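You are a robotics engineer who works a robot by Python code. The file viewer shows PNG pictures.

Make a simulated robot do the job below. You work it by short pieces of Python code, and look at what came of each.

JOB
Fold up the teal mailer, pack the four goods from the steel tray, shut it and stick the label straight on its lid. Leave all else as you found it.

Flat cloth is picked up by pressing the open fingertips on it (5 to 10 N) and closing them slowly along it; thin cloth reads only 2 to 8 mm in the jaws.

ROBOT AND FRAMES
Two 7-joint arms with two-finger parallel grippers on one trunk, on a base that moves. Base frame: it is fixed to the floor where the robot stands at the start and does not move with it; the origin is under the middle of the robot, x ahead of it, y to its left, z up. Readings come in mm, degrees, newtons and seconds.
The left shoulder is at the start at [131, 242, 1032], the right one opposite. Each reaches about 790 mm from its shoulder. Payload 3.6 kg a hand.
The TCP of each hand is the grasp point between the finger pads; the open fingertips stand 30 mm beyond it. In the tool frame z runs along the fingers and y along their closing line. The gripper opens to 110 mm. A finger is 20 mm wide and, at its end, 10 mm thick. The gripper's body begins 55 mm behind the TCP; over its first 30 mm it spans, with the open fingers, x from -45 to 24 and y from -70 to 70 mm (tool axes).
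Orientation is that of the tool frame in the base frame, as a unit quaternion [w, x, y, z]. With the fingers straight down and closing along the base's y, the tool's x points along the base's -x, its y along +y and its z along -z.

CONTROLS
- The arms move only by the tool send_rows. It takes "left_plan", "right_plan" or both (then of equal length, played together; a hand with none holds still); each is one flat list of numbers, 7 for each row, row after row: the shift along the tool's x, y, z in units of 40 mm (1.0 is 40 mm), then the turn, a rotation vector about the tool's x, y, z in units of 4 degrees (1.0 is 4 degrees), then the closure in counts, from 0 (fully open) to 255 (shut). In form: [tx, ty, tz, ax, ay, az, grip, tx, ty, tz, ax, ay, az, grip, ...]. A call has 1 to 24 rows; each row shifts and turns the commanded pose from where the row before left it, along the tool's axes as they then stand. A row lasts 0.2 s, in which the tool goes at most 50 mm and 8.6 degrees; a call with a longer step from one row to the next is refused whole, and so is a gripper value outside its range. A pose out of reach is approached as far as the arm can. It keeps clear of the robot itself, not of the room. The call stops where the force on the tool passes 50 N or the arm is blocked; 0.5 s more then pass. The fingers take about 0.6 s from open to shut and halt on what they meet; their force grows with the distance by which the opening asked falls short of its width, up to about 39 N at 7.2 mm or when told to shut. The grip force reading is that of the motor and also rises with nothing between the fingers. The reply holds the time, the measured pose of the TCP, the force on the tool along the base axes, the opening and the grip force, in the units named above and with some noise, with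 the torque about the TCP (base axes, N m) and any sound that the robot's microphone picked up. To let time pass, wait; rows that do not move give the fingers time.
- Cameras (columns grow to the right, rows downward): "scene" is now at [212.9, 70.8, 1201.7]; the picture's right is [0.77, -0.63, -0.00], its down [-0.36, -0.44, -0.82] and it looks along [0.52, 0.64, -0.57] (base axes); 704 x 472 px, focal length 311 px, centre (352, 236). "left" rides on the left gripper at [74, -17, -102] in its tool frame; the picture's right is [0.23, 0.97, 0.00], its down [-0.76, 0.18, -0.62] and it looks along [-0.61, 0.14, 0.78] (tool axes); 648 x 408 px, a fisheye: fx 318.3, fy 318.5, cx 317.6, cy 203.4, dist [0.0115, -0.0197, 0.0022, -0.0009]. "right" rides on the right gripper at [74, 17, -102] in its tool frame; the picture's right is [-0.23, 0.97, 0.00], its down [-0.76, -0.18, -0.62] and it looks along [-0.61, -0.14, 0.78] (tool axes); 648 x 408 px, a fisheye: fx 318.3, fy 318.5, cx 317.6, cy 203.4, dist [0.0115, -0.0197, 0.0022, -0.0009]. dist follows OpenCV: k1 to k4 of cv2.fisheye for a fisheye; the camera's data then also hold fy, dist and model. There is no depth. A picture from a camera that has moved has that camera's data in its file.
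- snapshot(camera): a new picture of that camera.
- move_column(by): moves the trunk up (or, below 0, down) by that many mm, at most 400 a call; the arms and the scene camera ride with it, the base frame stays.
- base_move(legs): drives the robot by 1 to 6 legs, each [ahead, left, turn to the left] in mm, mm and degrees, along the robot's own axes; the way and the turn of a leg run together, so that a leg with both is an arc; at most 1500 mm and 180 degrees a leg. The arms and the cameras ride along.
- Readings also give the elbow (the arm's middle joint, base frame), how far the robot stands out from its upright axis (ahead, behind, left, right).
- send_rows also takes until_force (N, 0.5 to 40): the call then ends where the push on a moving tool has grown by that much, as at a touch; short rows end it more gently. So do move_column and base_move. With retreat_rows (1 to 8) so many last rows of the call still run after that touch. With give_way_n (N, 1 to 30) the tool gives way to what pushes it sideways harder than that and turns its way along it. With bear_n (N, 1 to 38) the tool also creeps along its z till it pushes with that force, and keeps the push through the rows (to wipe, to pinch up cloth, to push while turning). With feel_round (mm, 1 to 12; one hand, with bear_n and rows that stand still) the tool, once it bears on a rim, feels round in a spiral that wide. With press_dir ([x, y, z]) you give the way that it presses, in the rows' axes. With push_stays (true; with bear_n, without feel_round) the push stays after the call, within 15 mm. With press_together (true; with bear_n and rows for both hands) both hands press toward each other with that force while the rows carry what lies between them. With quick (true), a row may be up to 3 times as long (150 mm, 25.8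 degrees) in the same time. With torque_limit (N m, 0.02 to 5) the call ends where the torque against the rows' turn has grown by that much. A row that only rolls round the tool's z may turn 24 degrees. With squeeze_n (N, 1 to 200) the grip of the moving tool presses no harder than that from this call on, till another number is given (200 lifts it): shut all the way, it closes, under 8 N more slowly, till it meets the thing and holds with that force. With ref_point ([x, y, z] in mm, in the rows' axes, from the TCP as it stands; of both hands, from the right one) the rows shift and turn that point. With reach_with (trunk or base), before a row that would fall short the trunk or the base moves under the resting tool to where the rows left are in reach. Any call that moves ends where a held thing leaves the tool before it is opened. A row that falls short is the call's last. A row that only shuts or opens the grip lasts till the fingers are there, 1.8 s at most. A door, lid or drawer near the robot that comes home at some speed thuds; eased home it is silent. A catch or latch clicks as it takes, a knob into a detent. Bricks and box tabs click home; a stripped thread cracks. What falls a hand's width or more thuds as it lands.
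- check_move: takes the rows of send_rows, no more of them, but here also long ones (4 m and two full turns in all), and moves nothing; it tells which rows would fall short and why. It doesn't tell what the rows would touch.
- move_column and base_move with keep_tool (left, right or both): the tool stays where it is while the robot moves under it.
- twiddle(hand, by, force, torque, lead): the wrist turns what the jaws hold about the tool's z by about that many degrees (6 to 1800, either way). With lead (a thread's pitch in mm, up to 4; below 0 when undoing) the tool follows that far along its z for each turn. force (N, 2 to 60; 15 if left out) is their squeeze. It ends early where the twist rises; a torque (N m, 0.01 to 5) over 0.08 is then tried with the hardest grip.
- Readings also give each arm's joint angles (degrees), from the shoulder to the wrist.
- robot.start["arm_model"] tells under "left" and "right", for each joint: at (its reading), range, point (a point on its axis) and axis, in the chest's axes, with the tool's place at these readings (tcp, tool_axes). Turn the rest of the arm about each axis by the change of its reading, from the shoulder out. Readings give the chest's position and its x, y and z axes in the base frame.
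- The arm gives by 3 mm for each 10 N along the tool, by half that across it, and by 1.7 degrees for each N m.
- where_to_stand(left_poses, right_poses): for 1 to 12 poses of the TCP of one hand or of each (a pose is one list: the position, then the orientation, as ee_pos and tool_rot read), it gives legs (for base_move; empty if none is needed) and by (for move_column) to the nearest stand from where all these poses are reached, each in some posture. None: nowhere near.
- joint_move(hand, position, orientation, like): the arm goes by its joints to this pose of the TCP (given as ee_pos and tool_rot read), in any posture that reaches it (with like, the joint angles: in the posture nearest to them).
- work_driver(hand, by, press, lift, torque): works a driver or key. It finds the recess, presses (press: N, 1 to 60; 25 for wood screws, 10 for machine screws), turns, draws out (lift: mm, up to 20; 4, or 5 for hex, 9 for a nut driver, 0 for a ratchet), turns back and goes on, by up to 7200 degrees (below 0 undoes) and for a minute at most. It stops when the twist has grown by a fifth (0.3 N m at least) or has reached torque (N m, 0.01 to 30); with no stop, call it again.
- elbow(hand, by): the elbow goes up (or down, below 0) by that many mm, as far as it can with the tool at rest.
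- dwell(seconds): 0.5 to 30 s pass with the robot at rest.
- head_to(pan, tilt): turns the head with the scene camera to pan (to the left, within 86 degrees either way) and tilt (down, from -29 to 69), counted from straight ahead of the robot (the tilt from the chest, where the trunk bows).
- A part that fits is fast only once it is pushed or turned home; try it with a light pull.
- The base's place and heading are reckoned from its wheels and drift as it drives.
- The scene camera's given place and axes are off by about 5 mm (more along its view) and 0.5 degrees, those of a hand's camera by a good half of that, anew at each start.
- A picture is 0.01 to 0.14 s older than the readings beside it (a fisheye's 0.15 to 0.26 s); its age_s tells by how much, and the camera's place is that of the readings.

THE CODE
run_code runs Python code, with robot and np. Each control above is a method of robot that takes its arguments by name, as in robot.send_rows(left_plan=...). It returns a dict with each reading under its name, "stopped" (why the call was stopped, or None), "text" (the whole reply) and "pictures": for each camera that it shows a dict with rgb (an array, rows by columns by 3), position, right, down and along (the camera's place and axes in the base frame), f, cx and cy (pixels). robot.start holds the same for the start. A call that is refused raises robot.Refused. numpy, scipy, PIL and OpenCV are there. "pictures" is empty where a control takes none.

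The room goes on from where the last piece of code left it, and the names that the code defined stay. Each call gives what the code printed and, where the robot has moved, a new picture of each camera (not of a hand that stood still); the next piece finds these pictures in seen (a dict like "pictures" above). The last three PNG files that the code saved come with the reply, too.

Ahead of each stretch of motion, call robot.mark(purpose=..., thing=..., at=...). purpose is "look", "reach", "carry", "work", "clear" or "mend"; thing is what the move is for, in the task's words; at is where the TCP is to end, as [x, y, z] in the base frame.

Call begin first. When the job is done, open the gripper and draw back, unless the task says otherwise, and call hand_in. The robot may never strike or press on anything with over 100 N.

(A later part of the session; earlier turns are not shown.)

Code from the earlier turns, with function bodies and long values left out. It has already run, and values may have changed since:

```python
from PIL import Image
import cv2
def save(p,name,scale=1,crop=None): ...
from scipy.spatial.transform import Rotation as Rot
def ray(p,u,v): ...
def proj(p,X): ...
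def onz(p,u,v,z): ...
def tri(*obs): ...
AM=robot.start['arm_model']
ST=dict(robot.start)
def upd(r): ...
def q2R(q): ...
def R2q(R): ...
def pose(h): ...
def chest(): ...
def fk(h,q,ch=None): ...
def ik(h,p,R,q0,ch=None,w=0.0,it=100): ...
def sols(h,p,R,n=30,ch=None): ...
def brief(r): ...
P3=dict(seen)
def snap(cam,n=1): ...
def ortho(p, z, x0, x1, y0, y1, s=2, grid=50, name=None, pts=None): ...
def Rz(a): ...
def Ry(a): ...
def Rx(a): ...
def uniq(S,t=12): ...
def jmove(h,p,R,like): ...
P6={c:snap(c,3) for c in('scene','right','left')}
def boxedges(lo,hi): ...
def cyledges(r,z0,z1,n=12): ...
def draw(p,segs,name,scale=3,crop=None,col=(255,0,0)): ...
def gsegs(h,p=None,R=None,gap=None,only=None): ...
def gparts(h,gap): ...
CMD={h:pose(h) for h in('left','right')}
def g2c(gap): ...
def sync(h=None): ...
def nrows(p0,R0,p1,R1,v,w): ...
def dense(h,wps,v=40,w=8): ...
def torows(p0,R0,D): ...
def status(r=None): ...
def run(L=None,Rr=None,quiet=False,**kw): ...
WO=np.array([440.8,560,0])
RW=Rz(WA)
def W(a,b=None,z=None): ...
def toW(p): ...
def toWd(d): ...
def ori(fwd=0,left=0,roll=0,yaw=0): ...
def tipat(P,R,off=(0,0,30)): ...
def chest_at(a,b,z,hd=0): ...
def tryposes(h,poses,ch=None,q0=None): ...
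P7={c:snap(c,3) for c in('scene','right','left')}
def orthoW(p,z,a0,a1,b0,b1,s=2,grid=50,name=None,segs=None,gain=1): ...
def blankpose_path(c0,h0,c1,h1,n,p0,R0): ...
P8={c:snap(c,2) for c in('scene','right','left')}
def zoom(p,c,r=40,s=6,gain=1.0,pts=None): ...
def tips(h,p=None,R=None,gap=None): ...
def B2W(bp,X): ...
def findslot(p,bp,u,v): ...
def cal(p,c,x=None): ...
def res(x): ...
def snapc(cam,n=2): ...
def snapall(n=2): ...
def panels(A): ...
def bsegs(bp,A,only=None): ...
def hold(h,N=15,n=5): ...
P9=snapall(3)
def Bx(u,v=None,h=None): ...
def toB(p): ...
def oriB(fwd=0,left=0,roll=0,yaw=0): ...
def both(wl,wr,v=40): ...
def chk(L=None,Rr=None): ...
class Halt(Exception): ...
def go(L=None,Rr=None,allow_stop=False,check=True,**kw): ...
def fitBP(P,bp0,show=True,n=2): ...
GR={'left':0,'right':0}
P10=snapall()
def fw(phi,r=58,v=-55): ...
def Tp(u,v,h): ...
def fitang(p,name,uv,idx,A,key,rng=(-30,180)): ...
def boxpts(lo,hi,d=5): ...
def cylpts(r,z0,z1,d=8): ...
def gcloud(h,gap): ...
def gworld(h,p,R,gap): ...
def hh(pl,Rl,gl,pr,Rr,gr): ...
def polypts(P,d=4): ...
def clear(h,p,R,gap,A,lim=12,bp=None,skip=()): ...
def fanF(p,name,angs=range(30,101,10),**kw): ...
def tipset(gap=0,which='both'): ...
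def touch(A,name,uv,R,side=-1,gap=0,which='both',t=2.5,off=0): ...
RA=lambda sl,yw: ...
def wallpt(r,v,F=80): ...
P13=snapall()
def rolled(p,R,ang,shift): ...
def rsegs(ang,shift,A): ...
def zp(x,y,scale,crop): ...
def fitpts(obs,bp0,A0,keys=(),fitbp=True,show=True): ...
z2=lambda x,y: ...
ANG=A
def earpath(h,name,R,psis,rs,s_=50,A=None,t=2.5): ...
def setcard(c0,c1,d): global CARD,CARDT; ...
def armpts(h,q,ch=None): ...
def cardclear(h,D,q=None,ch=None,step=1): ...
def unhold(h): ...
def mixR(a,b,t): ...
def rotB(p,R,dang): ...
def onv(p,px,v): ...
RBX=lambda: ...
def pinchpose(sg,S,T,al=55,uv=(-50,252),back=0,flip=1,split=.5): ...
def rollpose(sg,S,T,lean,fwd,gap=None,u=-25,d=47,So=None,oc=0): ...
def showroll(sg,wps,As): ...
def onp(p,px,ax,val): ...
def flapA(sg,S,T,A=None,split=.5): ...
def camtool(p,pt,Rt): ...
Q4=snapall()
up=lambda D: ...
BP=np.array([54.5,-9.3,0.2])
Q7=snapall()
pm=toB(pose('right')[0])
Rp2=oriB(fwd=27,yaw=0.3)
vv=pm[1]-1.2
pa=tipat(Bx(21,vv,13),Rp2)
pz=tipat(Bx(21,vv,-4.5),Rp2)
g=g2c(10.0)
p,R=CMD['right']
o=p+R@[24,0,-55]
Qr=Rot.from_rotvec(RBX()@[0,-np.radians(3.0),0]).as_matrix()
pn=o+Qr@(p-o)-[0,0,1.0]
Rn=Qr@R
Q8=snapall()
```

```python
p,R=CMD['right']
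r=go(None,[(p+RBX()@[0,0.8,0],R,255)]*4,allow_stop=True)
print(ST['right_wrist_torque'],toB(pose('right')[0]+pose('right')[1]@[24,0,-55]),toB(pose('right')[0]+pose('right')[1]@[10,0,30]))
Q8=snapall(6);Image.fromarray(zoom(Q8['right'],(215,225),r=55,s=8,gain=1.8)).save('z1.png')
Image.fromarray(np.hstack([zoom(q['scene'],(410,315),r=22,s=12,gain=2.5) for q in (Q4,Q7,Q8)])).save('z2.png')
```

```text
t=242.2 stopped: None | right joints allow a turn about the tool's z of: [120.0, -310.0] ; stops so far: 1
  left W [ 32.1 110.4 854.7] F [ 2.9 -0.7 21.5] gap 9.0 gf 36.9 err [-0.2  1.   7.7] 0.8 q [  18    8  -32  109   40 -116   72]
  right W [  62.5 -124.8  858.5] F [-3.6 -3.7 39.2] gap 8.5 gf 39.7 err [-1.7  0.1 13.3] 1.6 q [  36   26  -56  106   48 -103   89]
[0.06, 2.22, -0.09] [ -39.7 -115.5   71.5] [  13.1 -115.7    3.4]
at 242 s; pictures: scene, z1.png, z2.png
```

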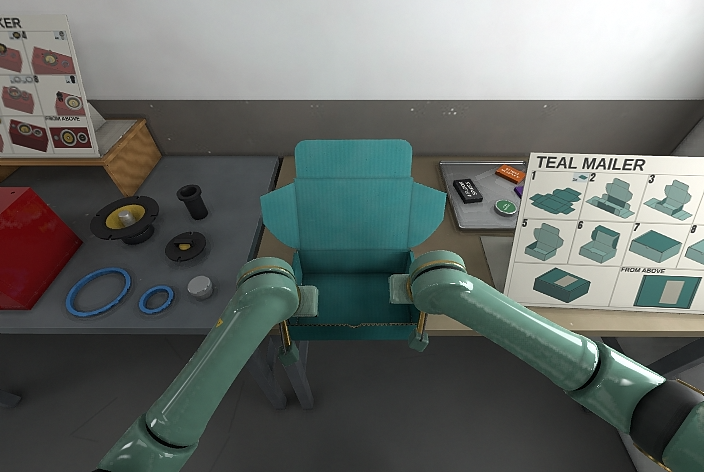

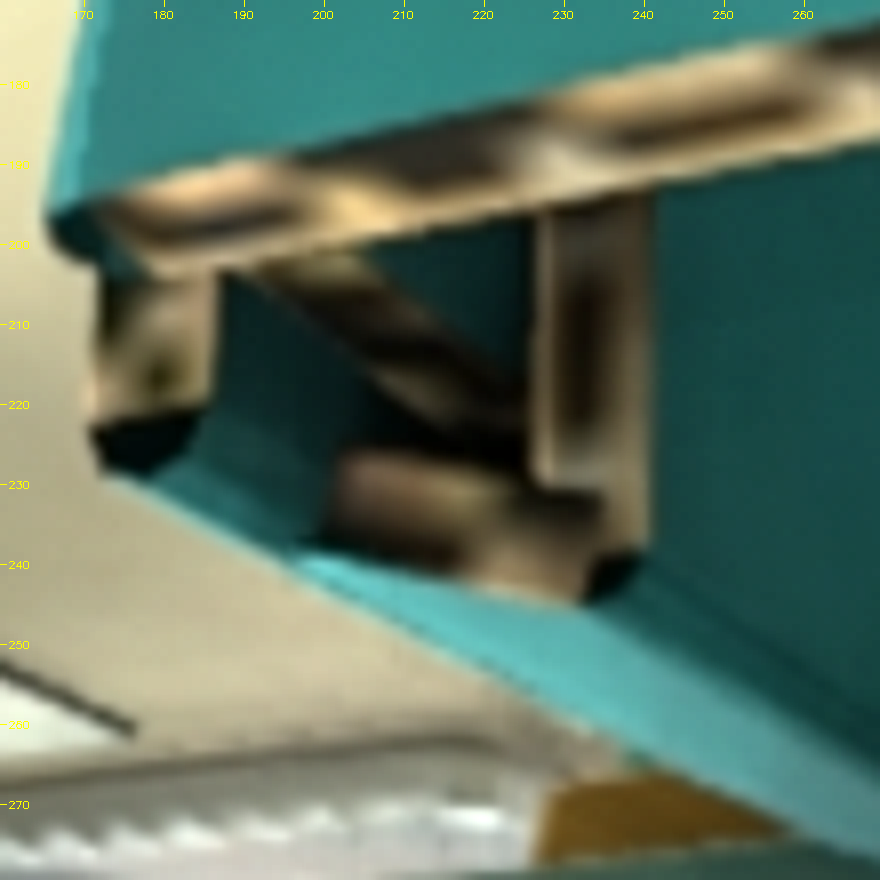

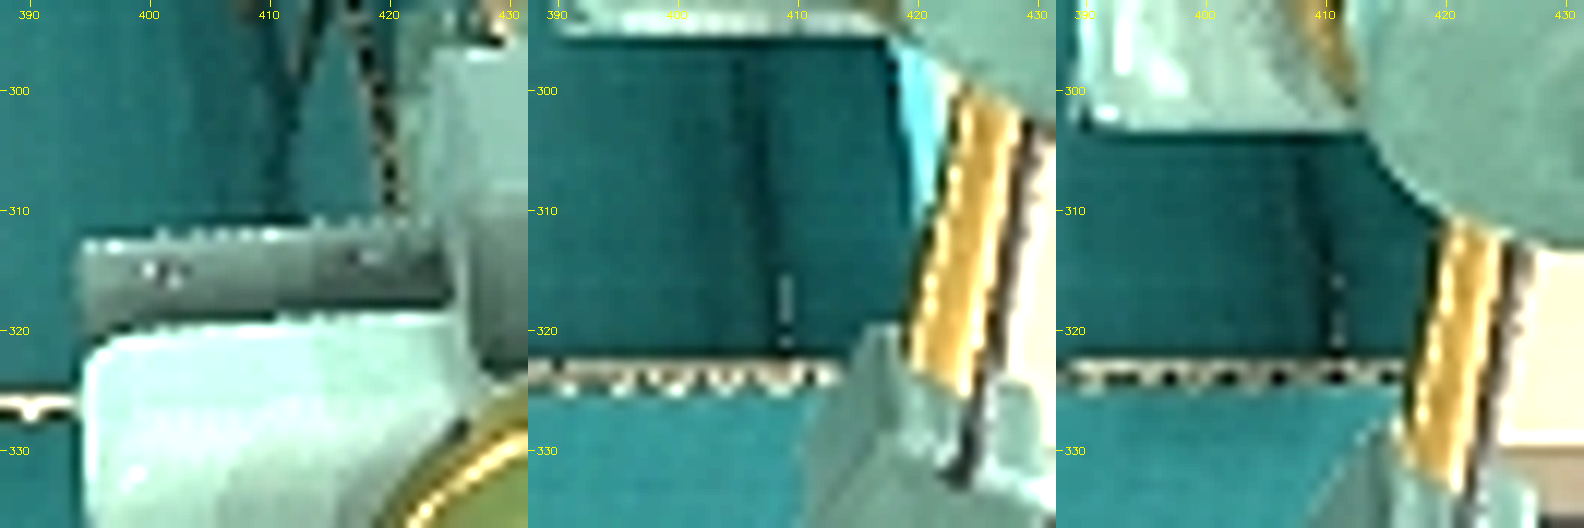

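```python
p=Q8['right'];print('cam',toB(p['position']).round(1))
for nm,px,u in(('S top mid',(178,222),-76.5),('S top round',(176,226),-76.5),('P start',(200,231.5),-72.5),('P end',(234,238),-72.5),('I top',(233.5,230),-72.5),('I low',(234,195),-72.5),('S low',(179,204),-76.5)): print(nm,onp(p,px,0,u))
for u in(-76.5,-79,-82): print('F top',u,onp(p,(178,198),0,u),onp(p,(260,182),0,u))
for v in(-115,-116,-117): print('ear',v,onp(p,(197,202),1,v),onp(p,(222,222),1,v))
im=zoom(p,(210,60),r=60,s=7,gain=1.8);Image.fromarray(im).save('z1.png')
draw(p,bsegs(BP,dict(ANG,SR=90,PR=65,IR=115,F=88,B=87,EBR=90)),'z2.png',scale=2)
```

```text
cam [-104.5  -96.9   89.8]
S top mid [ -76.5 -117.    76.4]
S top round [ -76.5 -117.3   76.8]
P start [ -72.5 -116.4   76.3]
P end [ -72.5 -111.8   77.8]
I top [ -72.5 -111.8   76.8]
I low [ -72.5 -111.8   72.2]
S low [ -76.5 -117.1   74.1]
F top -76.5 [ -76.5 -117.3   73.3] [ -76.5 -106.9   73.5]
F top -79 [ -79.  -115.5   74.8] [ -79.  -106.    74.9]
F top -82 [ -82.  -113.3   76.6] [ -82.  -104.9   76.7]
ear -115 [ -75.8 -115.    74. ] [ -69.3 -115.    74.1]
ear -116 [ -74.2 -116.    73.1] [ -67.4 -116.    73.3]
ear -117 [ -72.6 -117.    72.3] [ -65.4 -117.    72.4]
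at 242 s; pictures: z1.png, z2.png
```

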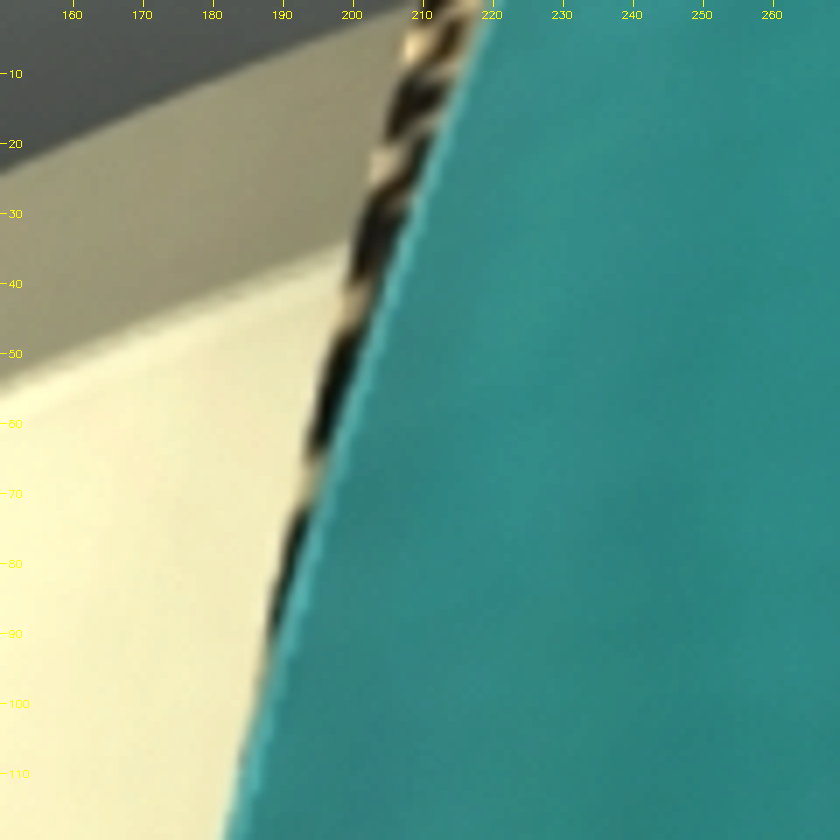

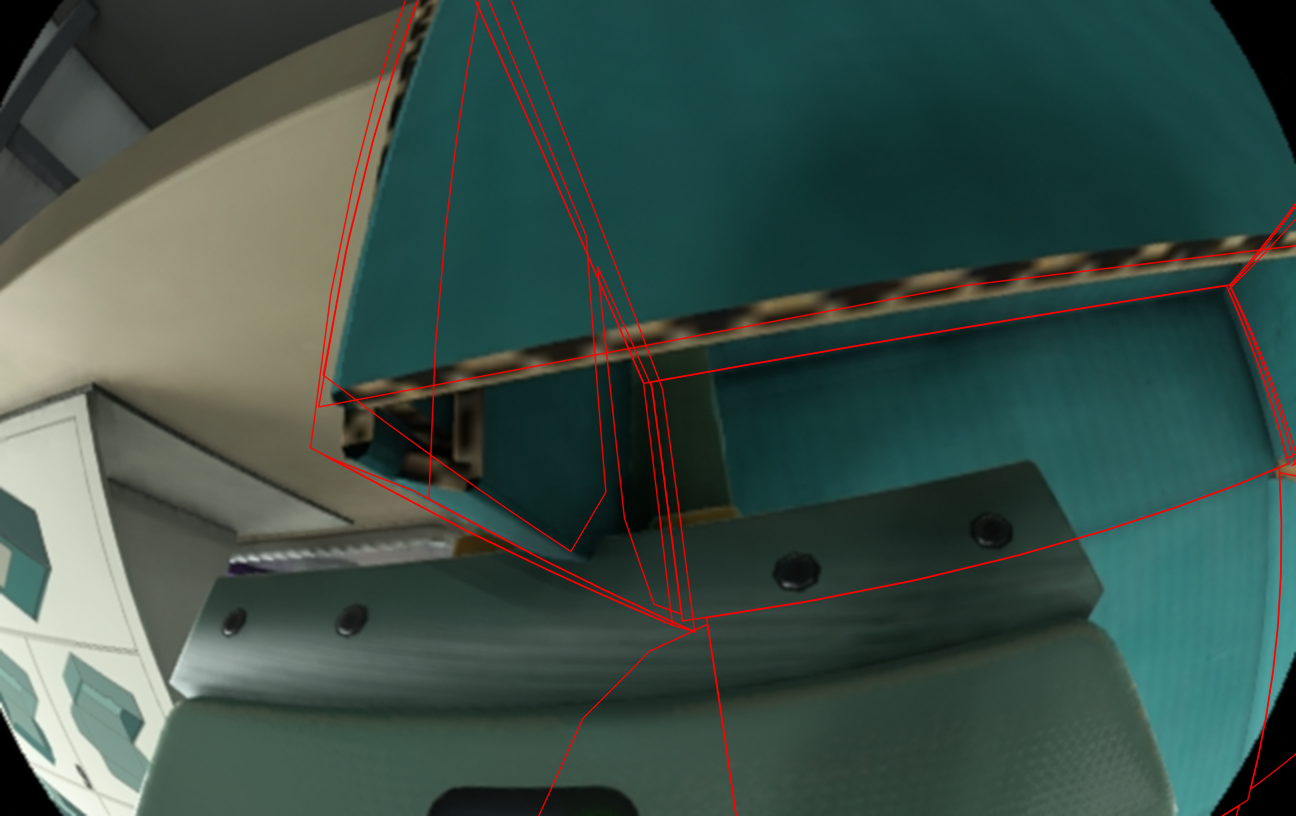

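```python
p,R=CMD['right']
r=go(None,[(p-[0,0,1.0]-RBX()@[0,0.5,0],R,g2c(10.0))]*3,allow_stop=True)
Qa=snapall(4)
r=upd(robot.dwell(seconds=3));status(r)
print(ST['right_wrist_torque'],toB(pose('right')[0]+pose('right')[1]@[24,0,-55]),toB(pose('right')[0]+pose('right')[1]@[10,0,30]))
Q8=snapall(4);Image.fromarray(np.hstack([zoom(q['right'],(215,225),r=45,s=7,gain=1.8) for q in(Qa,Q8)])).save('z1.png')
Image.fromarray(np.hstack([zoom(q['right'],(610,190),r=60,s=5,gain=1.8) for q in(Qa,Q8)])).save('z2.png')
```

```text
t=242.9 stopped: None | right joints allow a turn about the tool's z of: [120.0, -310.0] ; heard: click, click ; stops so far: 1
  left W [ 32.  110.4 854.7] F [ 2.   0.5 23.7] gap 9.0 gf 37.0 err [-0.3  1.   7.7] 0.8 q [  18    8  -32  109   40 -116   72]
  right W [  63.7 -124.2  858.9] F [-3.5 -2.7 40.6] gap 10.7 gf 1.2 err [-0.6  1.2 14.7] 1.6 q [  36   26  -56  106   48 -102   88]
t=245.9 stopped: None | stops so far: 1
  left W [ 31.9 110.5 854.7] F [ 2.5  0.6 23.7] gap 9.0 gf 36.8 err [-0.4  1.1  7.7] 0.8 q [  18    8  -32  109   40 -116   72]
  right W [  63.7 -124.2  859. ] F [-3.8 -2.6 39.4] gap 10.6 gf 1.4 err [-0.6  1.2 14.8] 1.6 q [  36   26  -56  106   48 -102   88]
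[0.05, 1.73, -0.02] [ -38.5 -115.3   72. ] [  14.2 -115.     3.9]
at 246 s; pictures: scene, z1.png, z2.png
```

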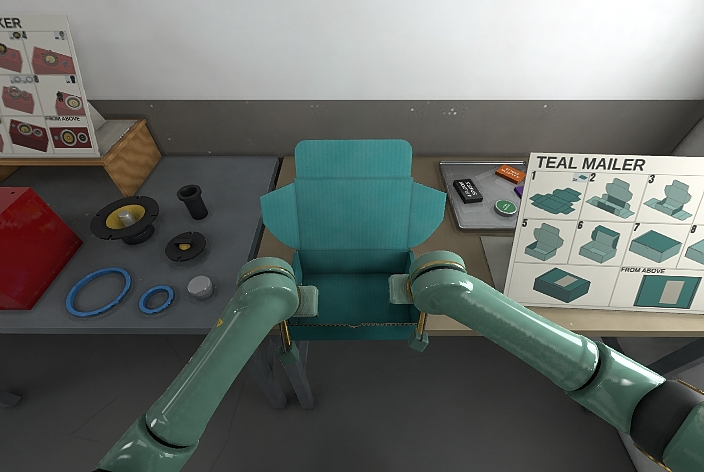

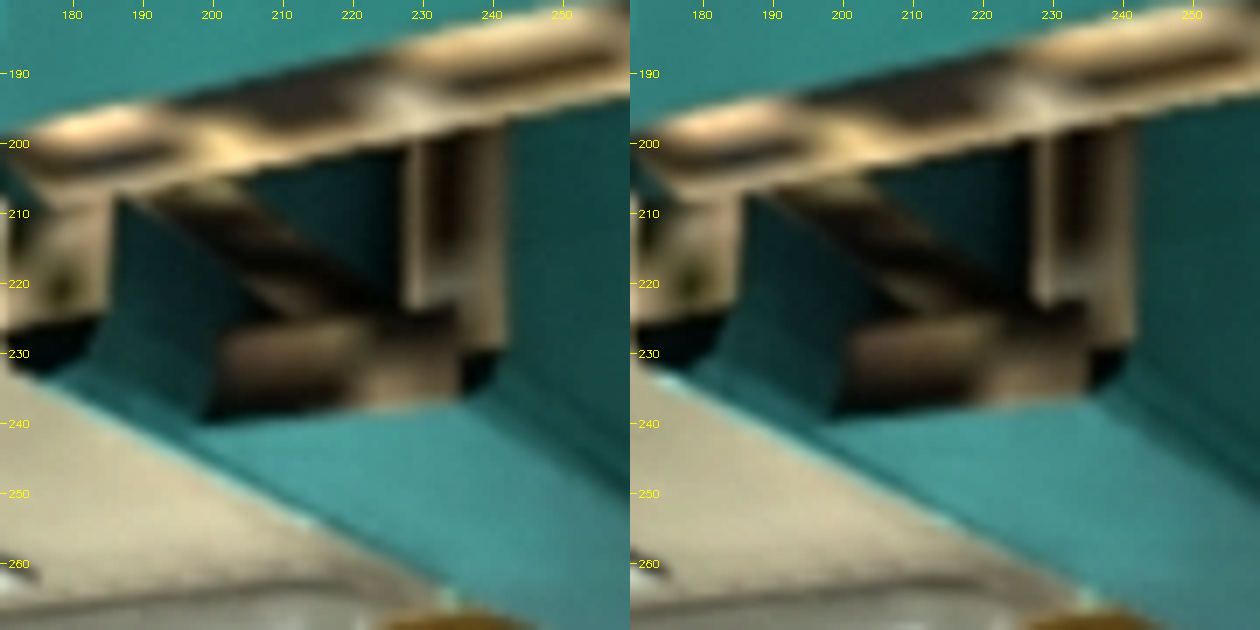

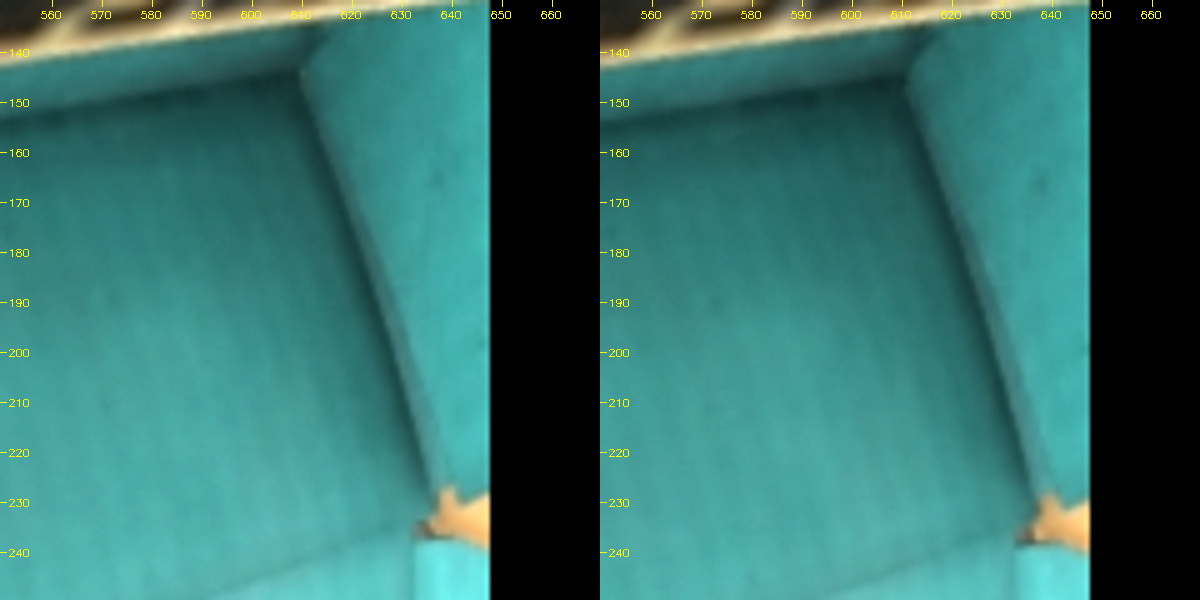

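```python
ANG.update(SR=90,PR=85,IR=95,F=89,B=85,EBR=90,EFR=90)
print(robot.start['text'][:2500])
for k in [k for k in globals() if k[0]=='P' and k[1:].isdigit()]:
    v=globals()[k]
    if isinstance(v,dict): print(k,{c:toW(v[c]['position']).round().tolist() for c in v} if 'rgb' not in v else toW(v['position']).round())
print(CARD if len(CARD)<10 else (CARD.min(0),CARD.max(0)))
```

```text
clock: 0.0
left_ee_pos: [243.9, 578.3, 1023.8]
left_tool_rot: [0.0, 0.0, 1.0, 0.0]
left_force: [-0.1, 0.3, -0.1]
left_wrist_torque: [-0.04, 0.02, -0.01]
left_finger_gap: 109.9
left_finger_force: 0.1
left_joint angles: [126.6, 15.9, 63.7, 108.0, 19.0, 130.0, 2.1]
left_elbow: [405.8, 351.6, 1135.6]
right_ee_pos: [279.6, 55.9, 1015.6]
right_tool_rot: [-0.001, -0.001, 1.0, -0.001]
right_force: [-0.3, 1.0, 0.6]
right_wrist_torque: [-0.01, 0.03, 0.0]
right_finger_gap: 110.0
right_finger_force: 0.0
right_joint angles: [142.2, 0.0, -78.4, 114.3, -86.7, 103.1, -95.8]
right_elbow: [384.2, -213.8, 1212.1]
trunk travel left (down, up): [-151.0, 612.0]
robot x, y, heading: [-1.1, -0.5, 0.1]
stands out: [478.0, 282.0, 650.0, 298.0]
chest position: [113.1, 0.2, 1038.7]
chest axes: [[0.9501, -0.0001, -0.3119], [0.0, 1.0, -0.0002], [0.3119, 0.0002, 0.9501]]
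head pan, tilt: [50.6, 34.5]
P0 {'scene': [-199.0, -502.0, 1202.0], 'right': [-207.0, -499.0, 1117.0], 'left': [-272.0, -14.0, 1129.0]}
P1 [-159. -595. 1226.]
P2 [-201. -597. 1307.]
P3 {'scene': [-282.0, -402.0, 1490.0], 'right': [-219.0, -299.0, 1297.0], 'left': [-284.0, 186.0, 1308.0]}
P4 [-301. -404. 1443.]
P5 {'scene': [-301.0, -404.0, 1443.0], 'right': [-161.0, -613.0, 1119.0], 'left': [-189.0, -130.0, 1121.0]}
P6 {'scene': [-310.0, -25.0, 1445.0], 'right': [-189.0, -268.0, 1120.0], 'left': [-190.0, 216.0, 1121.0]}
P7 {'scene': [-123.0, -4.0, 1349.0], 'right': [66.0, 53.0, 946.0], 'left': [148.0, 282.0, 1081.0]}
P8 {'scene': [-129.0, -46.0, 1350.0], 'right': [-53.0, 4.0, 893.0], 'left': [210.0, 156.0, 1081.0]}
P9 {'scene': [-124.0, -48.0, 1345.0], 'left': [309.0, 143.0, 999.0], 'right': [-53.0, 7.0, 892.0]}
P10 {'scene': [-223.0, -42.0, 1408.0], 'left': [233.0, 142.0, 1039.0], 'right': [-132.0, 5.0, 959.0]}
P11 {'scene': [-227.0, -41.0, 1412.0], 'left': [40.0, -40.0, 954.0], 'right': [-151.0, -154.0, 911.0]}
P12 {'scene': [-227.0, -41.0, 1411.0], 'left': [39.0, -38.0, 954.0], 'right': [-186.0, -130.0, 829.0]}
P13 {'scene': [-195.0, -50.0, 1323.0], 'left': [286.0, 251.0, 999.0], 'right': [-37.0, -121.0, 1039.0]}
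P14 {'scene': [-194.0, -50.0, 1323.0], 'left': [292.0, 178.0, 979.0], 'right': [-45.0, -119.0, 993.0]}
P15 {'scene': [-195.0, -50.0, 1323.0], 'left': [297.0, 171.0, 974.0], 'right': [-43.0, 23.0, 935.0]}
P16 {'scene': [-196.0, -51.0, 1323.0], 'left': [145.0, 92.0, 1034.0], 'right': [-44.0, 24.0, 934.0]}
P17 {'scene': [-195.0, -51.0, 1322.0], 'left': [293.0, 147.0, 1023.0], 'right': [-43.0, 22.0, 934.0]}
P18 {'scene': [-194.0, -50.0, 1322.0], 'left': [295.0, 147.0, 1022.0], 'right': [-42.0, -45.0, 947.0]}
P19 {'scene': [-194.0, -50.0, 1322.0], 'left': [93.0, 89.0, 998.0], 'right': [-45.0, -47.0, 946.0]}
P20 {'scene': [-264.0, -5.0, 1385.0], 'left': [-13.0, 192.0, 1012.0], 'right': [-45.0, -42.0, 947.0]}
P21 {'scene': [-265.0, -5.0, 1388.0], 'left': [-76.0, 77.0, 988.0], 'right': [-45.0, -42.0, 947.0]}
P22 {'scene': [-265.0, -6.0, 1388.0], 'left': [-56.0, 153.0, 1001.0], 'right': [-45.0, -42.0, 947.0]}
P23 {'scene': [-265.0, -6.0, 1389.0], 'left': [-31.0, 16.0, 949.0], 'right': [-150.0, -199.0, 989.0]}
P24 {'scene': [-265.0, -6.0, 1387.0], 'left': [-31.0, 16.0, 949.0], 'right': [-127.0, -113.0, 997.0]}
P25 {'scene': [-265.0, -6.0, 1388.0], 'left': [-31.0, 16.0, 949.0], 'right': [-156.0, -138.0, 1015.0]}
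P26 {'scene': [-265.0, -6.0, 1389.0], 'left': [-31.0, 16.0, 949.0], 'right': [29.0, -104.0, 964.0]}
(array([ 427.7, -187.8,  822. ]), array([ 633. ,  245.5, 1078. ]))
at 246 s; pictures: none, as the robot has not moved
```

```python
def ensure(p,c): return p
cands={'P7s':P7['scene'],'P8s':P8['scene'],'P9s':P9['scene'],'P10s':P10['scene'],'P13s':P13['scene'],'now':Q8['scene'],'P3l':P3['left'],'P3s':P3['scene'],'P3r':P3['right'],'P7l':P7['left'],'P8l':P8['left'],'P6l':P6['left']}
ims=[]
for k,p in cands.items():
    a=orthoW(p,840,240,600,-620,-240,s=1.1,grid=0,gain=1.3);cv2.putText(a,k,(5,15),0,.5,(255,255,0),1);ims.append(a)
Image.fromarray(np.vstack([np.hstack(ims[i:i+4]) for i in(0,4,8)])).save('z1.png')
```

```text
at 246 s; pictures: z1.png
```

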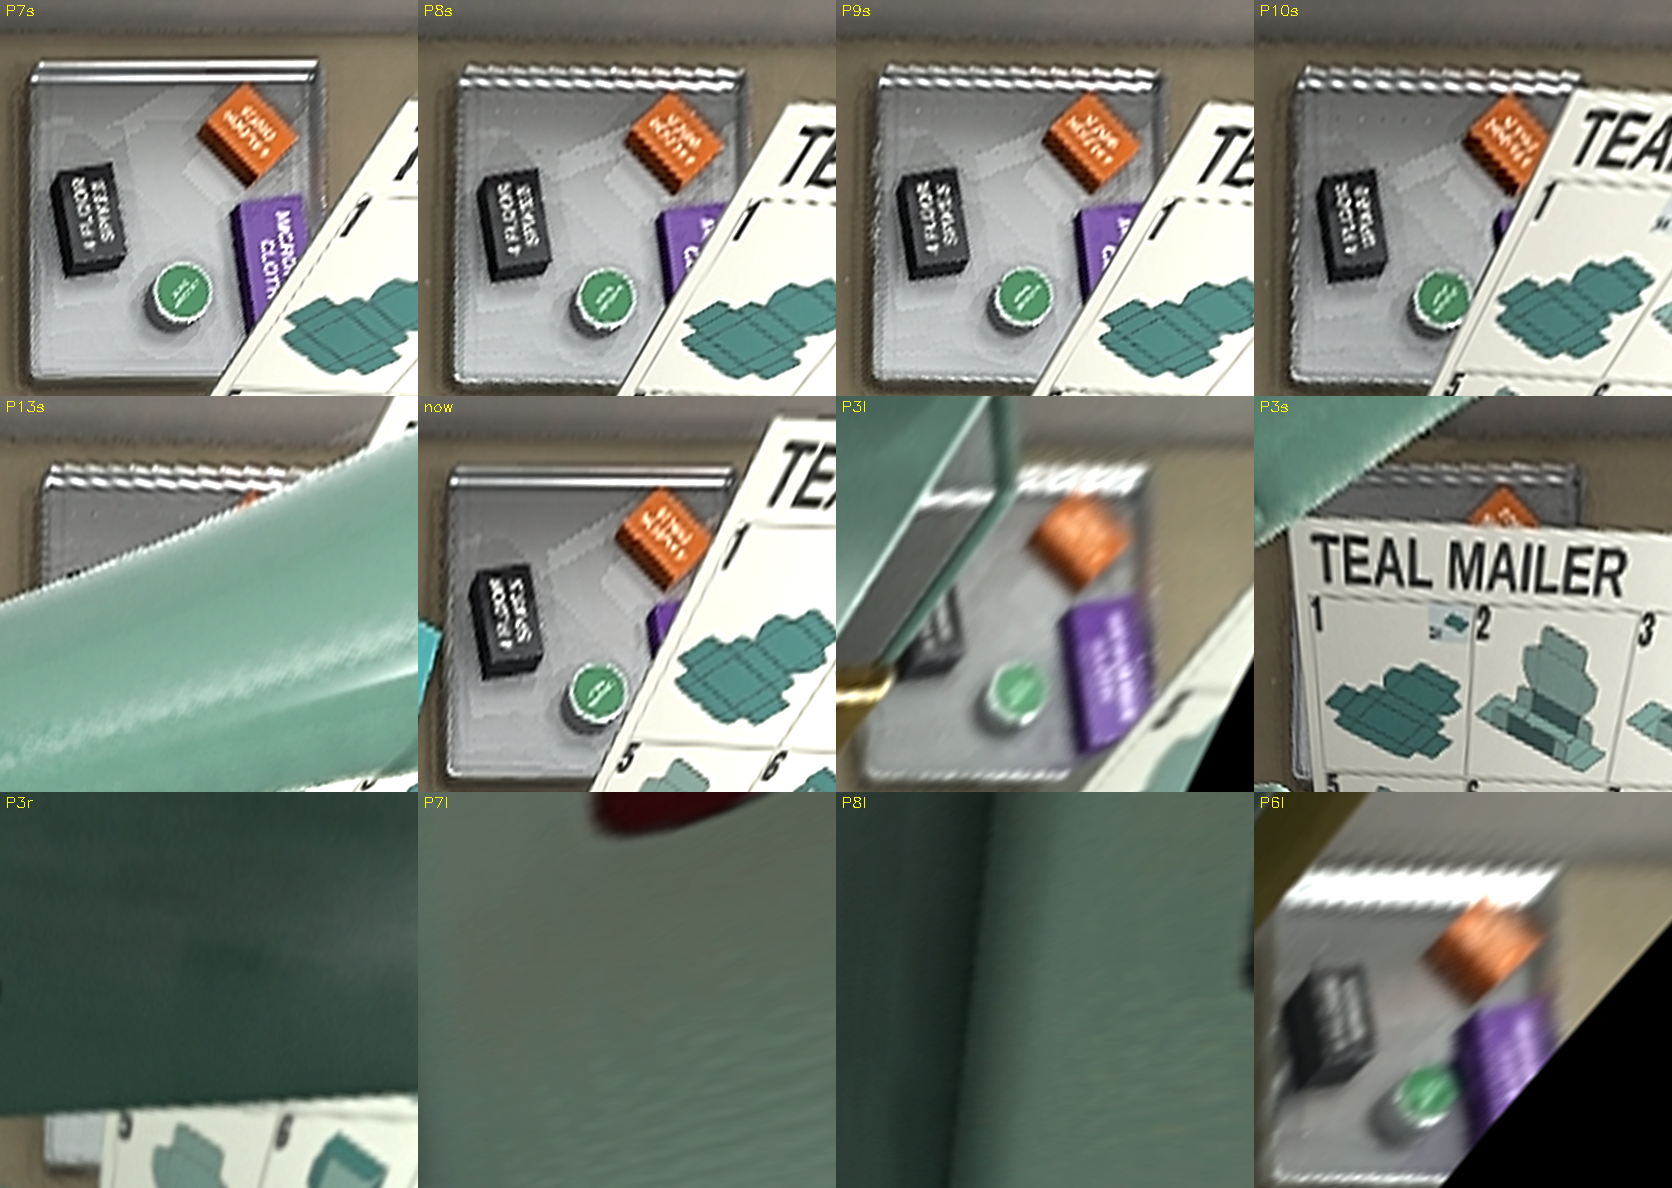

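```python
def pl7(p,R): return [float(a) for a in p]+R2q(R)
GOODS={'black':(404,-322,8),'tin':(336,-405,0),'orange':(482,-467,-46),'purple':(362,-497,6)}
print(ST['robot x, y, heading'],toW([*ST['robot x, y, heading'][:2],0]),toW(ST['chest position']))
for h in('left','right'):
    q=ST[h+'_joint angles'];pts=fk(h,q)[2];print(h,'shoulder',toW(pts[1]),'upper',np.linalg.norm(pts[3]-pts[1]).round(),'fore',np.linalg.norm(pts[5]-pts[3]).round())
    for f in(0,25,45):
        P=[pl7(W(a,b,855),ori(fwd=f,yaw=y)) for a,b,y in GOODS.values()]
        r=robot.where_to_stand(**{h+'_poses':P});print(h,f,r['text'][:300].replace('\n',' | '))
```

```text
[34.7, 581.4, -3.0] [-406.7   -2.     0. ] [-375.3   -4.5 1240.5]
left shoulder [-356.7  237.  1238.8] upper 313.0 fore 289.0
left 0 legs: [[300.0, -375.0, 0.0], [0.0, 0.0, -30.0]] | by: -100.0
left 25 legs: [[300.0, -375.0, 0.0], [0.0, 0.0, -15.0]] | by: -100.0
left 45 legs: [[225.0, -300.0, 0.0], [0.0, 0.0, -30.0]] | by: -100.0
right shoulder [-355.4 -246.4 1238.7] upper 313.0 fore 289.0
right 0 legs: [[300.0, -150.0, 0.0], [0.0, 0.0, 30.0]] | by: 0.0
right 25 legs: [[300.0, -75.0, 0.0], [0.0, 0.0, 15.0]] | by: 0.0
right 45 legs: [[300.0, -75.0, 0.0], [0.0, 0.0, 15.0]] | by: 0.0
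at 246 s; pictures: scene
```

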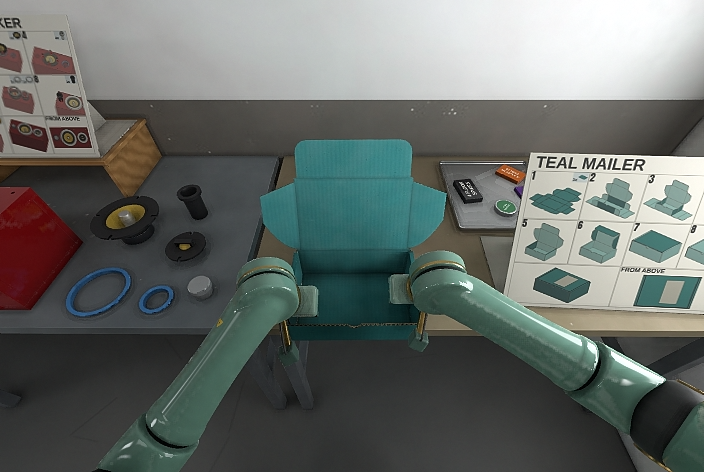

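```python
p=Q8['scene'];print(toW(p['position']),[toW(onz(p,352,v,0)) for v in(471,440,400)],np.degrees(np.arcsin(-p['along'][2])))
ims=[]
for k in('P0','P3','P5','P6','P7','P8','P9','P10','P11','P12','P13'):
    for c in('left','right'):
        im=cv2.resize(globals()[k][c]['rgb'],(324,204),interpolation=cv2.INTER_AREA).copy();cv2.putText(im,k+c[0],(5,15),0,.5,(255,255,0),1);ims.append(im)
for k in('P0','P7'):
    im=cv2.resize(globals()[k]['scene']['rgb'],(324,204),interpolation=cv2.INTER_AREA).copy();cv2.putText(im,k+'s',(5,15),0,.5,(255,255,0),1);ims.append(im)
Image.fromarray(np.vstack([np.hstack(ims[i:i+4]) for i in range(0,24,4)])).save('z1.png')
```

```text
[-268.    -5.6 1387.3] [array([-143.9,   -3.5,    0. ]), array([-50.2,  -3.7,   0. ]), array([87.7, -4. ,  0. ])] 47.84857056669118
at 246 s; pictures: z1.png
```

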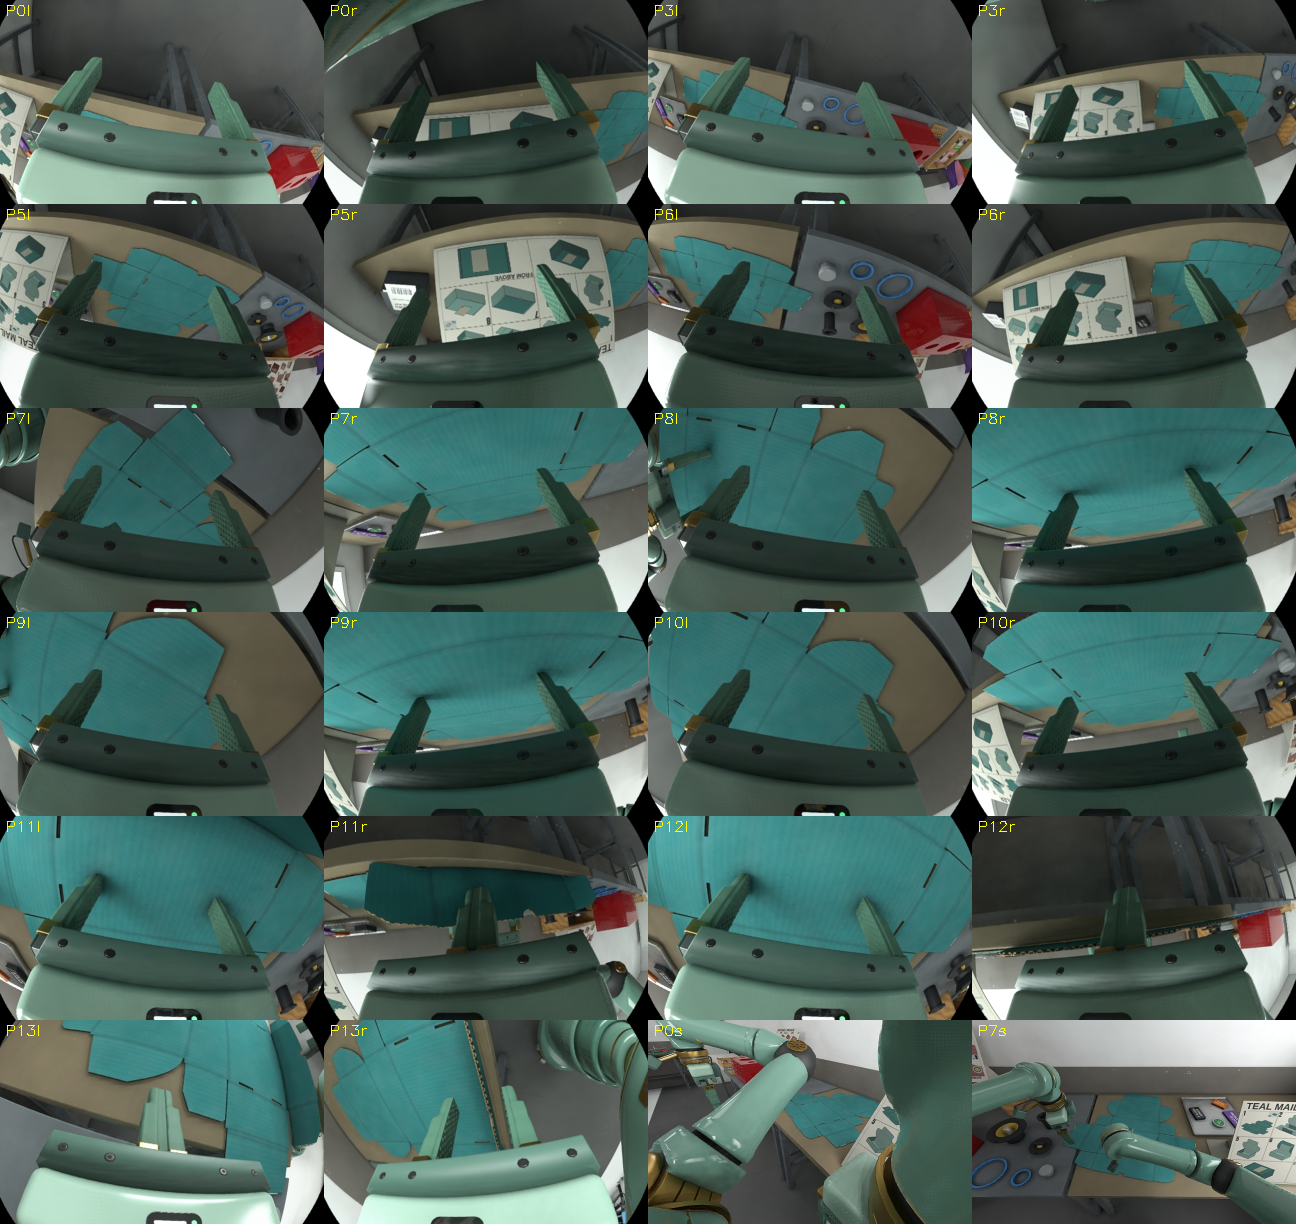

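```python
from scipy.spatial import cKDTree
# solid wedge for card + stand, in W
zz,bb,tt=np.meshgrid(np.arange(822,1079,8.),np.arange(0,420,8.),np.linspace(0,1,9),indexing='ij')
af=55+.61*(zz-822);ar=245-.133*(zz-822);WED=np.c_[(af+(ar-af)*tt).ravel(),(-312-9*(zz-822)/256-bb).ravel(),zz.ravel()];WEDT=cKDTree(WED)
sh_c={h:chest()[1].T@(fk(h,ST[h+'_joint angles'])[2][1]-chest()[0]) for h in('left','right')};print(sh_c)
def swivel(S,Wr,n=36):
    d=np.linalg.norm(Wr-S)
    if d>592: return None
    x=(313**2-289**2+d*d)/(2*d);r=np.sqrt(313**2-x*x);e=(Wr-S)/d;up=np.array([0,0,1.])-e*e[2];up/=np.linalg.norm(up);lf=np.cross(up,e)
    out=[]
    for ang in np.arange(0,360,360/n):
        E=S+e*x+r*(np.cos(np.radians(ang))*up+np.sin(np.radians(ang))*lf)
        c=min((WEDT.query(np.linspace(S,E,10))[0]-58).min(),(WEDT.query(np.linspace(E,Wr,10))[0]-48).min())
        out.append((ang,c))
    return d,np.array(out)
Wr=np.array([365,-497,1040.])
for h,hds,bs in(('left',(-30,-45,-60),(-200,-260,-320,-380)),('right',(30,45),(-50,-120,-200,-280))):
    for hd in hds:
        for z in(1140,1240):
            for b in bs:
                c,C=chest_at(-265,b,z,hd);S=toW(c+C@sh_c[h]);o=swivel(S,Wr)
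                if o is None: continue
                d,T=o;good=T[T[:,1]>25,0];good=np.where(good>180,good-360,good)
                print(h,hd,z,b,'S',S.round(),'d %.0f best %.0f at %.0f'%(d,T[:,1].max(),T[T[:,1].argmax(),0]),(good.min(),good.max()) if len(good) else None)
```

```text
{'left': array([ 19.3, 241.5,   0.2]), 'right': array([  19.3, -241.9,    0.1])}
left -30 1140 -320 S [ -66. -156. 1136.] d 558 best 27 at 20 (np.float64(10.0), np.float64(40.0))
left -30 1140 -380 S [ -66. -216. 1136.] d 524 best 46 at 30 (np.float64(-20.0), np.float64(60.0))
left -30 1240 -380 S [ -94. -200. 1238.] d 581 best 26 at 20 (np.float64(20.0), np.float64(30.0))
left -45 1140 -200 S [ -31.  -93. 1136.] d 574 best 22 at 30 None
left -45 1140 -260 S [ -31. -153. 1136.] d 533 best 52 at 40 (np.float64(-10.0), np.float64(100.0))
left -45 1140 -320 S [ -31. -213. 1136.] d 496 best 65 at 40 (np.float64(-30.0), np.float64(110.0))
left -45 1140 -380 S [ -31. -273. 1136.] d 465 best 72 at 40 (np.float64(-30.0), np.float64(100.0))
left -45 1240 -260 S [ -53. -130. 1238.] d 590 best 23 at 20 None
left -45 1240 -320 S [ -53. -190. 1238.] d 555 best 55 at 30 (np.float64(-30.0), np.float64(80.0))
left -45 1240 -380 S [ -53. -250. 1238.] d 524 best 68 at 30 (np.float64(-40.0), np.float64(80.0))
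left -60 1140 -200 S [ -11. -157. 1136.] d 516 best 66 at 40 (np.float64(-20.0), np.float64(120.0))
left -60 1140 -260 S [ -11. -217. 1136.] d 478 best 74 at 30 (np.float64(-30.0), np.float64(120.0))
left -60 1140 -320 S [ -11. -277. 1136.] d 446 best 79 at 30 (np.float64(-40.0), np.float64(100.0))
left -60 1140 -380 S [ -11. -337. 1136.] d 420 best 81 at 30 (np.float64(-40.0), np.float64(70.0))
left -60 1240 -200 S [ -27. -130. 1238.] d 573 best 49 at 40 (np.float64(-20.0), np.float64(80.0))
left -60 1240 -260 S [ -27. -190. 1238.] d 536 best 71 at 40 (np.float64(-40.0), np.float64(100.0))
left -60 1240 -320 S [ -27. -250. 1238.] d 504 best 80 at 30 (np.float64(-50.0), np.float64(100.0))
left -60 1240 -380 S [ -27. -310. 1238.] d 477 best 84 at 30 (np.float64(-50.0), np.float64(90.0))
right 30 1140 -50 S [ -66. -214. 1136.] d 524 best 45 at 30 (np.float64(-20.0), np.float64(60.0))
right 30 1140 -120 S [ -66. -284. 1136.] d 490 best 56 at 30 (np.float64(-30.0), np.float64(70.0))
right 30 1140 -200 S [ -66. -364. 1136.] d 461 best 60 at 20 (np.float64(-40.0), np.float64(60.0))
right 30 1140 -280 S [ -66. -444. 1136.] d 445 best 62 at 10 (np.float64(-50.0), np.float64(60.0))
right 30 1240 -50 S [ -94. -230. 1238.] d 566 best 39 at 20 (np.float64(-20.0), np.float64(60.0))
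right 30 1240 -120 S [ -94. -300. 1238.] d 537 best 54 at 20 (np.float64(-40.0), np.float64(70.0))
right 30 1240 -200 S [ -94. -380. 1238.] d 513 best 61 at 10 (np.float64(-50.0), np.float64(70.0))
right 30 1240 -280 S [ -94. -460. 1238.] d 501 best 65 at 0 (np.float64(-50.0), np.float64(60.0))
right 45 1140 -50 S [ -30. -157. 1136.] d 530 best 54 at 40 (np.float64(-20.0), np.float64(100.0))
right 45 1140 -120 S [ -30. -227. 1136.] d 488 best 68 at 40 (np.float64(-30.0), np.float64(110.0))
right 45 1140 -200 S [ -30. -307. 1136.] d 449 best 73 at 30 (np.float64(-40.0), np.float64(80.0))
right 45 1140 -280 S [ -30. -387. 1136.] d 421 best 74 at 20 (np.float64(-50.0), np.float64(70.0))
right 45 1240 -50 S [ -53. -180. 1238.] d 561 best 51 at 30 (np.float64(-30.0), np.float64(80.0))
right 45 1240 -120 S [ -53. -250. 1238.] d 524 best 68 at 30 (np.float64(-40.0), np.float64(80.0))
right 45 1240 -200 S [ -53. -330. 1238.] d 492 best 76 at 30 (np.float64(-50.0), np.float64(80.0))
right 45 1240 -280 S [ -53. -410. 1238.] d 471 best 78 at 10 (np.float64(-60.0), np.float64(70.0))
at 246 s; pictures: none, as the robot has not moved
```

```python
def swang(pts):
    S,E,Wr=pts[1],pts[3],pts[5];e=(Wr-S)/np.linalg.norm(Wr-S);up=np.array([0,0,1.])-e*e[2];up/=np.linalg.norm(up);lf=np.cross(up,e)
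    return np.degrees(np.arctan2((E-S)@lf,(E-S)@up))
def iks(h,p,R,q0,sw,ch=None,it=150):
    q=np.array(q0,float);rg=np.array(AM[h]['range'])
    for _ in range(it):
        pp,RR,pts,ax=fk(h,q,ch);s0=swang(pts)
        e=np.r_[p-pp,200*Rot.from_matrix(R@RR.T).as_rotvec(),60*np.radians((sw-s0+180)%360-180)]
        if np.linalg.norm(e)<0.3: break
        g=[60*((swang(fk(h,q+np.eye(7)[i]*.5,ch)[2])-s0+180)%360-180)/.5 if i<4 else 0 for i in range(7)]
        J=np.array([np.r_[np.cross(ax[i],pp-pts[i]),200*ax[i],g[i]] for i in range(7)]).T
        dq=np.degrees(J.T@np.linalg.solve(J@J.T+50*np.eye(7),e));dq*=min(1,15/np.abs(dq).max());q=np.clip(q+dq,rg[:,0]+2,rg[:,1]-2)
    return q,np.linalg.norm(e)
def wedclear(h,q,p,R,gap,ch=None):
    toWm=lambda X:(np.atleast_2d(X)-WO)@RW
    da=min(WEDT.query(toWm(x))[0][0]-r for x,r in armpts(h,q,ch));G=gworld(h,p,R,gap);dg=min((WEDT.query(toWm(v))[0].min(),k) for k,v in G.items())
    return round(da),round(dg[0]),dg[1]
q0=np.array([90,20,-110,80,90,-70,90.])
for hd,b in((-45,-330),(-35,-380)):
    ch=chest_at(-265,b,1240,hd);print('stand',hd,b)
    keys={'black':(W(404,-322,858),ori(yaw=8)),'tin':(W(336,-405,858),ori(fwd=15,yaw=-60)),'orange':(W(482,-467,858),ori(fwd=30,yaw=-46)),'purple':(W(365,-497,858),ori(yaw=6)),
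      'box v':(W(130,0,860),ori(fwd=5)),'box u':(W(130,0,860),ori(roll=90)),'box v hi':(W(130,-60,960),ori(fwd=5)),'box far':(W(160,80,860),ori(fwd=5))}
    for k,(p,R) in keys.items():
        o=[]
        for sw in(10,40,70):
            q,e=iks('left',p,R,q0,sw,ch);o.append('%s e%.0f %s'%(np.round(q).astype(int),e,wedclear('left',q,p,R,70,ch)[:2]))
        print(k.ljust(9),' | '.join(o))
print('now swivel',swang(fk('left',ST['left_joint angles'])[2]),swang(fk('right',ST['right_joint angles'])[2]))
```

```text
stand -45 -330
black     [ 168   53 -145  142   18   31  111] e755 (230, 77) | [ 108   52 -145   77  130  -49   73] e70 (110, 77) | [  81   63 -106   76  110  -71   86] e0 (106, 77)
tin       [ 168   53 -145  142   56   46    6] e763 (231, 15) | [ 116   49 -145   99   91  -26   42] e133 (45, 15) | [  85   63 -112   96   86  -53   40] e0 (38, 15)
orange    [ 117   33 -145   79  162    1  -35] e292 (105, 120) | [  95   40 -143   58  123  -19   14] e0 (75, 120) | [  79   47 -105   58   95  -36   26] e0 (66, 120)
purple    [ 121   17 -145   83  162  -34   60] e301 (15, 38) | [  99   28 -144   61  140  -56   83] e0 (62, 38) | [  85   37 -111   61  116  -73   96] e0 (47, 38)
box v     [  37  117 -115  127   19  -19  115] e0 (271, 261) | [  75  132 -132  127   63  -39   65] e0 (271, 261) | [ 100  145 -132  127   75  -67   51] e27 (256, 261)
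box u     [ 168   27 -145  142   87  -69  170] e703 (195, 216) | [  73  129 -129  125   74  -42  150] e0 (270, 216) | [ 100  145 -131  125   82  -72  142] e7 (267, 216)
box v hi  [ 168   61 -145  142  162  -18   16] e619 (211, 205) | [  53  138 -104  142   74  -43   75] e29 (239, 205) | [  86  145 -113  142   88  -75   69] e21 (233, 205)
box far   [  43  119 -121  110   95   -5   28] e0 (274, 341) | [  76  133 -130  110   90  -35   31] e0 (274, 341) | [ 100  145 -127  110   89  -64   31] e23 (274, 341)
stand -35 -380
black     [ 168   25 -145  142   72   23   77] e702 (227, 77) | [ 103   43 -145   68  136  -52   66] e21 (94, 77) | [  84   53 -108   68  113  -72   79] e0 (92, 77)
tin       [ 161   22 -145  142  106   38  -17] e619 (211, 15) | [ 110   41 -145   92  102  -26   28] e75 (42, 15) | [  87   55 -114   91   91  -52   32] e0 (30, 15)
orange    [ 108   23 -145   67  162   -3  -45] e235 (87, 120) | [  92   30 -141   49  141  -23   -4] e0 (52, 120) | [  80   36 -107   49  106  -36   13] e0 (42, 120)
purple    [ 113    9 -145   70  162  -41   58] e235 (22, 38) | [  97   19 -143   55  143  -58   78] e0 (49, 38) | [  86   27 -112   55  118  -74   90] e0 (31, 38)
box v     [ 12 113 -87 121  26 -13 107] e0 (271, 261) | [  67  120 -121  121   71  -37   58] e0 (271, 261) | [ 100  136 -131  121   80  -66   48] e0 (271, 261)
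box u     [ 168   33 -145  142   76  -66  170] e701 (194, 216) | [  64  118 -117  119   82  -41  142] e0 (271, 216) | [ 101  132 -130  119   86  -71  139] e0 (271, 216)
box v hi  [ 168   65 -145  142  162  -17   -6] e628 (208, 205) | [ 43 130 -90 140  81 -41  67] e0 (226, 205) | [  84  134 -108  140   92  -74   65] e0 (226, 205)
box far   [ 22 113 -97 104 138  -8 -13] e0 (289, 341) | [  70  121 -121  104   99  -35   24] e0 (289, 341) | [ 101  134 -127  104   93  -64   28] e0 (289, 341)
now swivel 164.4256996618537 -132.2426935381285
at 246 s; pictures: none, as the robot has not moved
```

```python
pl,Rl=pose('left');pr,Rr0=pose('right')
d=RW@np.array([66,68,0.])
wl=[(pl+[0,0,0],Rl,255,2),(pl+[0,0,7]+d*.08,Rl,255,1),(pl+d*.92+[0,0,7],Rl,255,4),(pl+d-[0,0,1.0],Rl,255,2)]
wr=[(pr+[0,0,1],Rr0,255,2),(pr+[0,0,8]+d*.08,Rr0,255,1),(pr+d*.92+[0,0,8],Rr0,255,4),(pr+d+[0,0,0.],Rr0,255,2)]
robot.mark(purpose='carry',thing='teal mailer',at=[float(a) for a in pl+d])
go(dense('left',wl),dense('right',wr))
BP=BP+[66,68,0]
Q20=snapall();draw(Q20['scene'],bsegs(BP,ANG),'q20s.png',scale=4,crop=(180,100,500,330))
```

```text
t=248.2 stopped: None | left joints allow a turn about the tool's z of: [260.0, -90.0] ; right joints allow a turn about the tool's z of: [110.0, -290.0] ; stops so far: 1
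  left W [ 98.9 177.4 854.8] F [-0.2 -2.  10.1] gap 9.1 gf 36.8 err [ 1.  -1.1  1.1] 0.6 q [  26   15  -26   99   46 -108   62]
  right W [132.1 -57.1 857.4] F [-1.4 -1.2  5.8] gap 9.1 gf 39.2 err [ 2.4 -0.8 -1.6] 0.8 q [ 46  11 -57  84  46 -98  83]
at 248 s; pictures: scene, right, left, q20s.png
```

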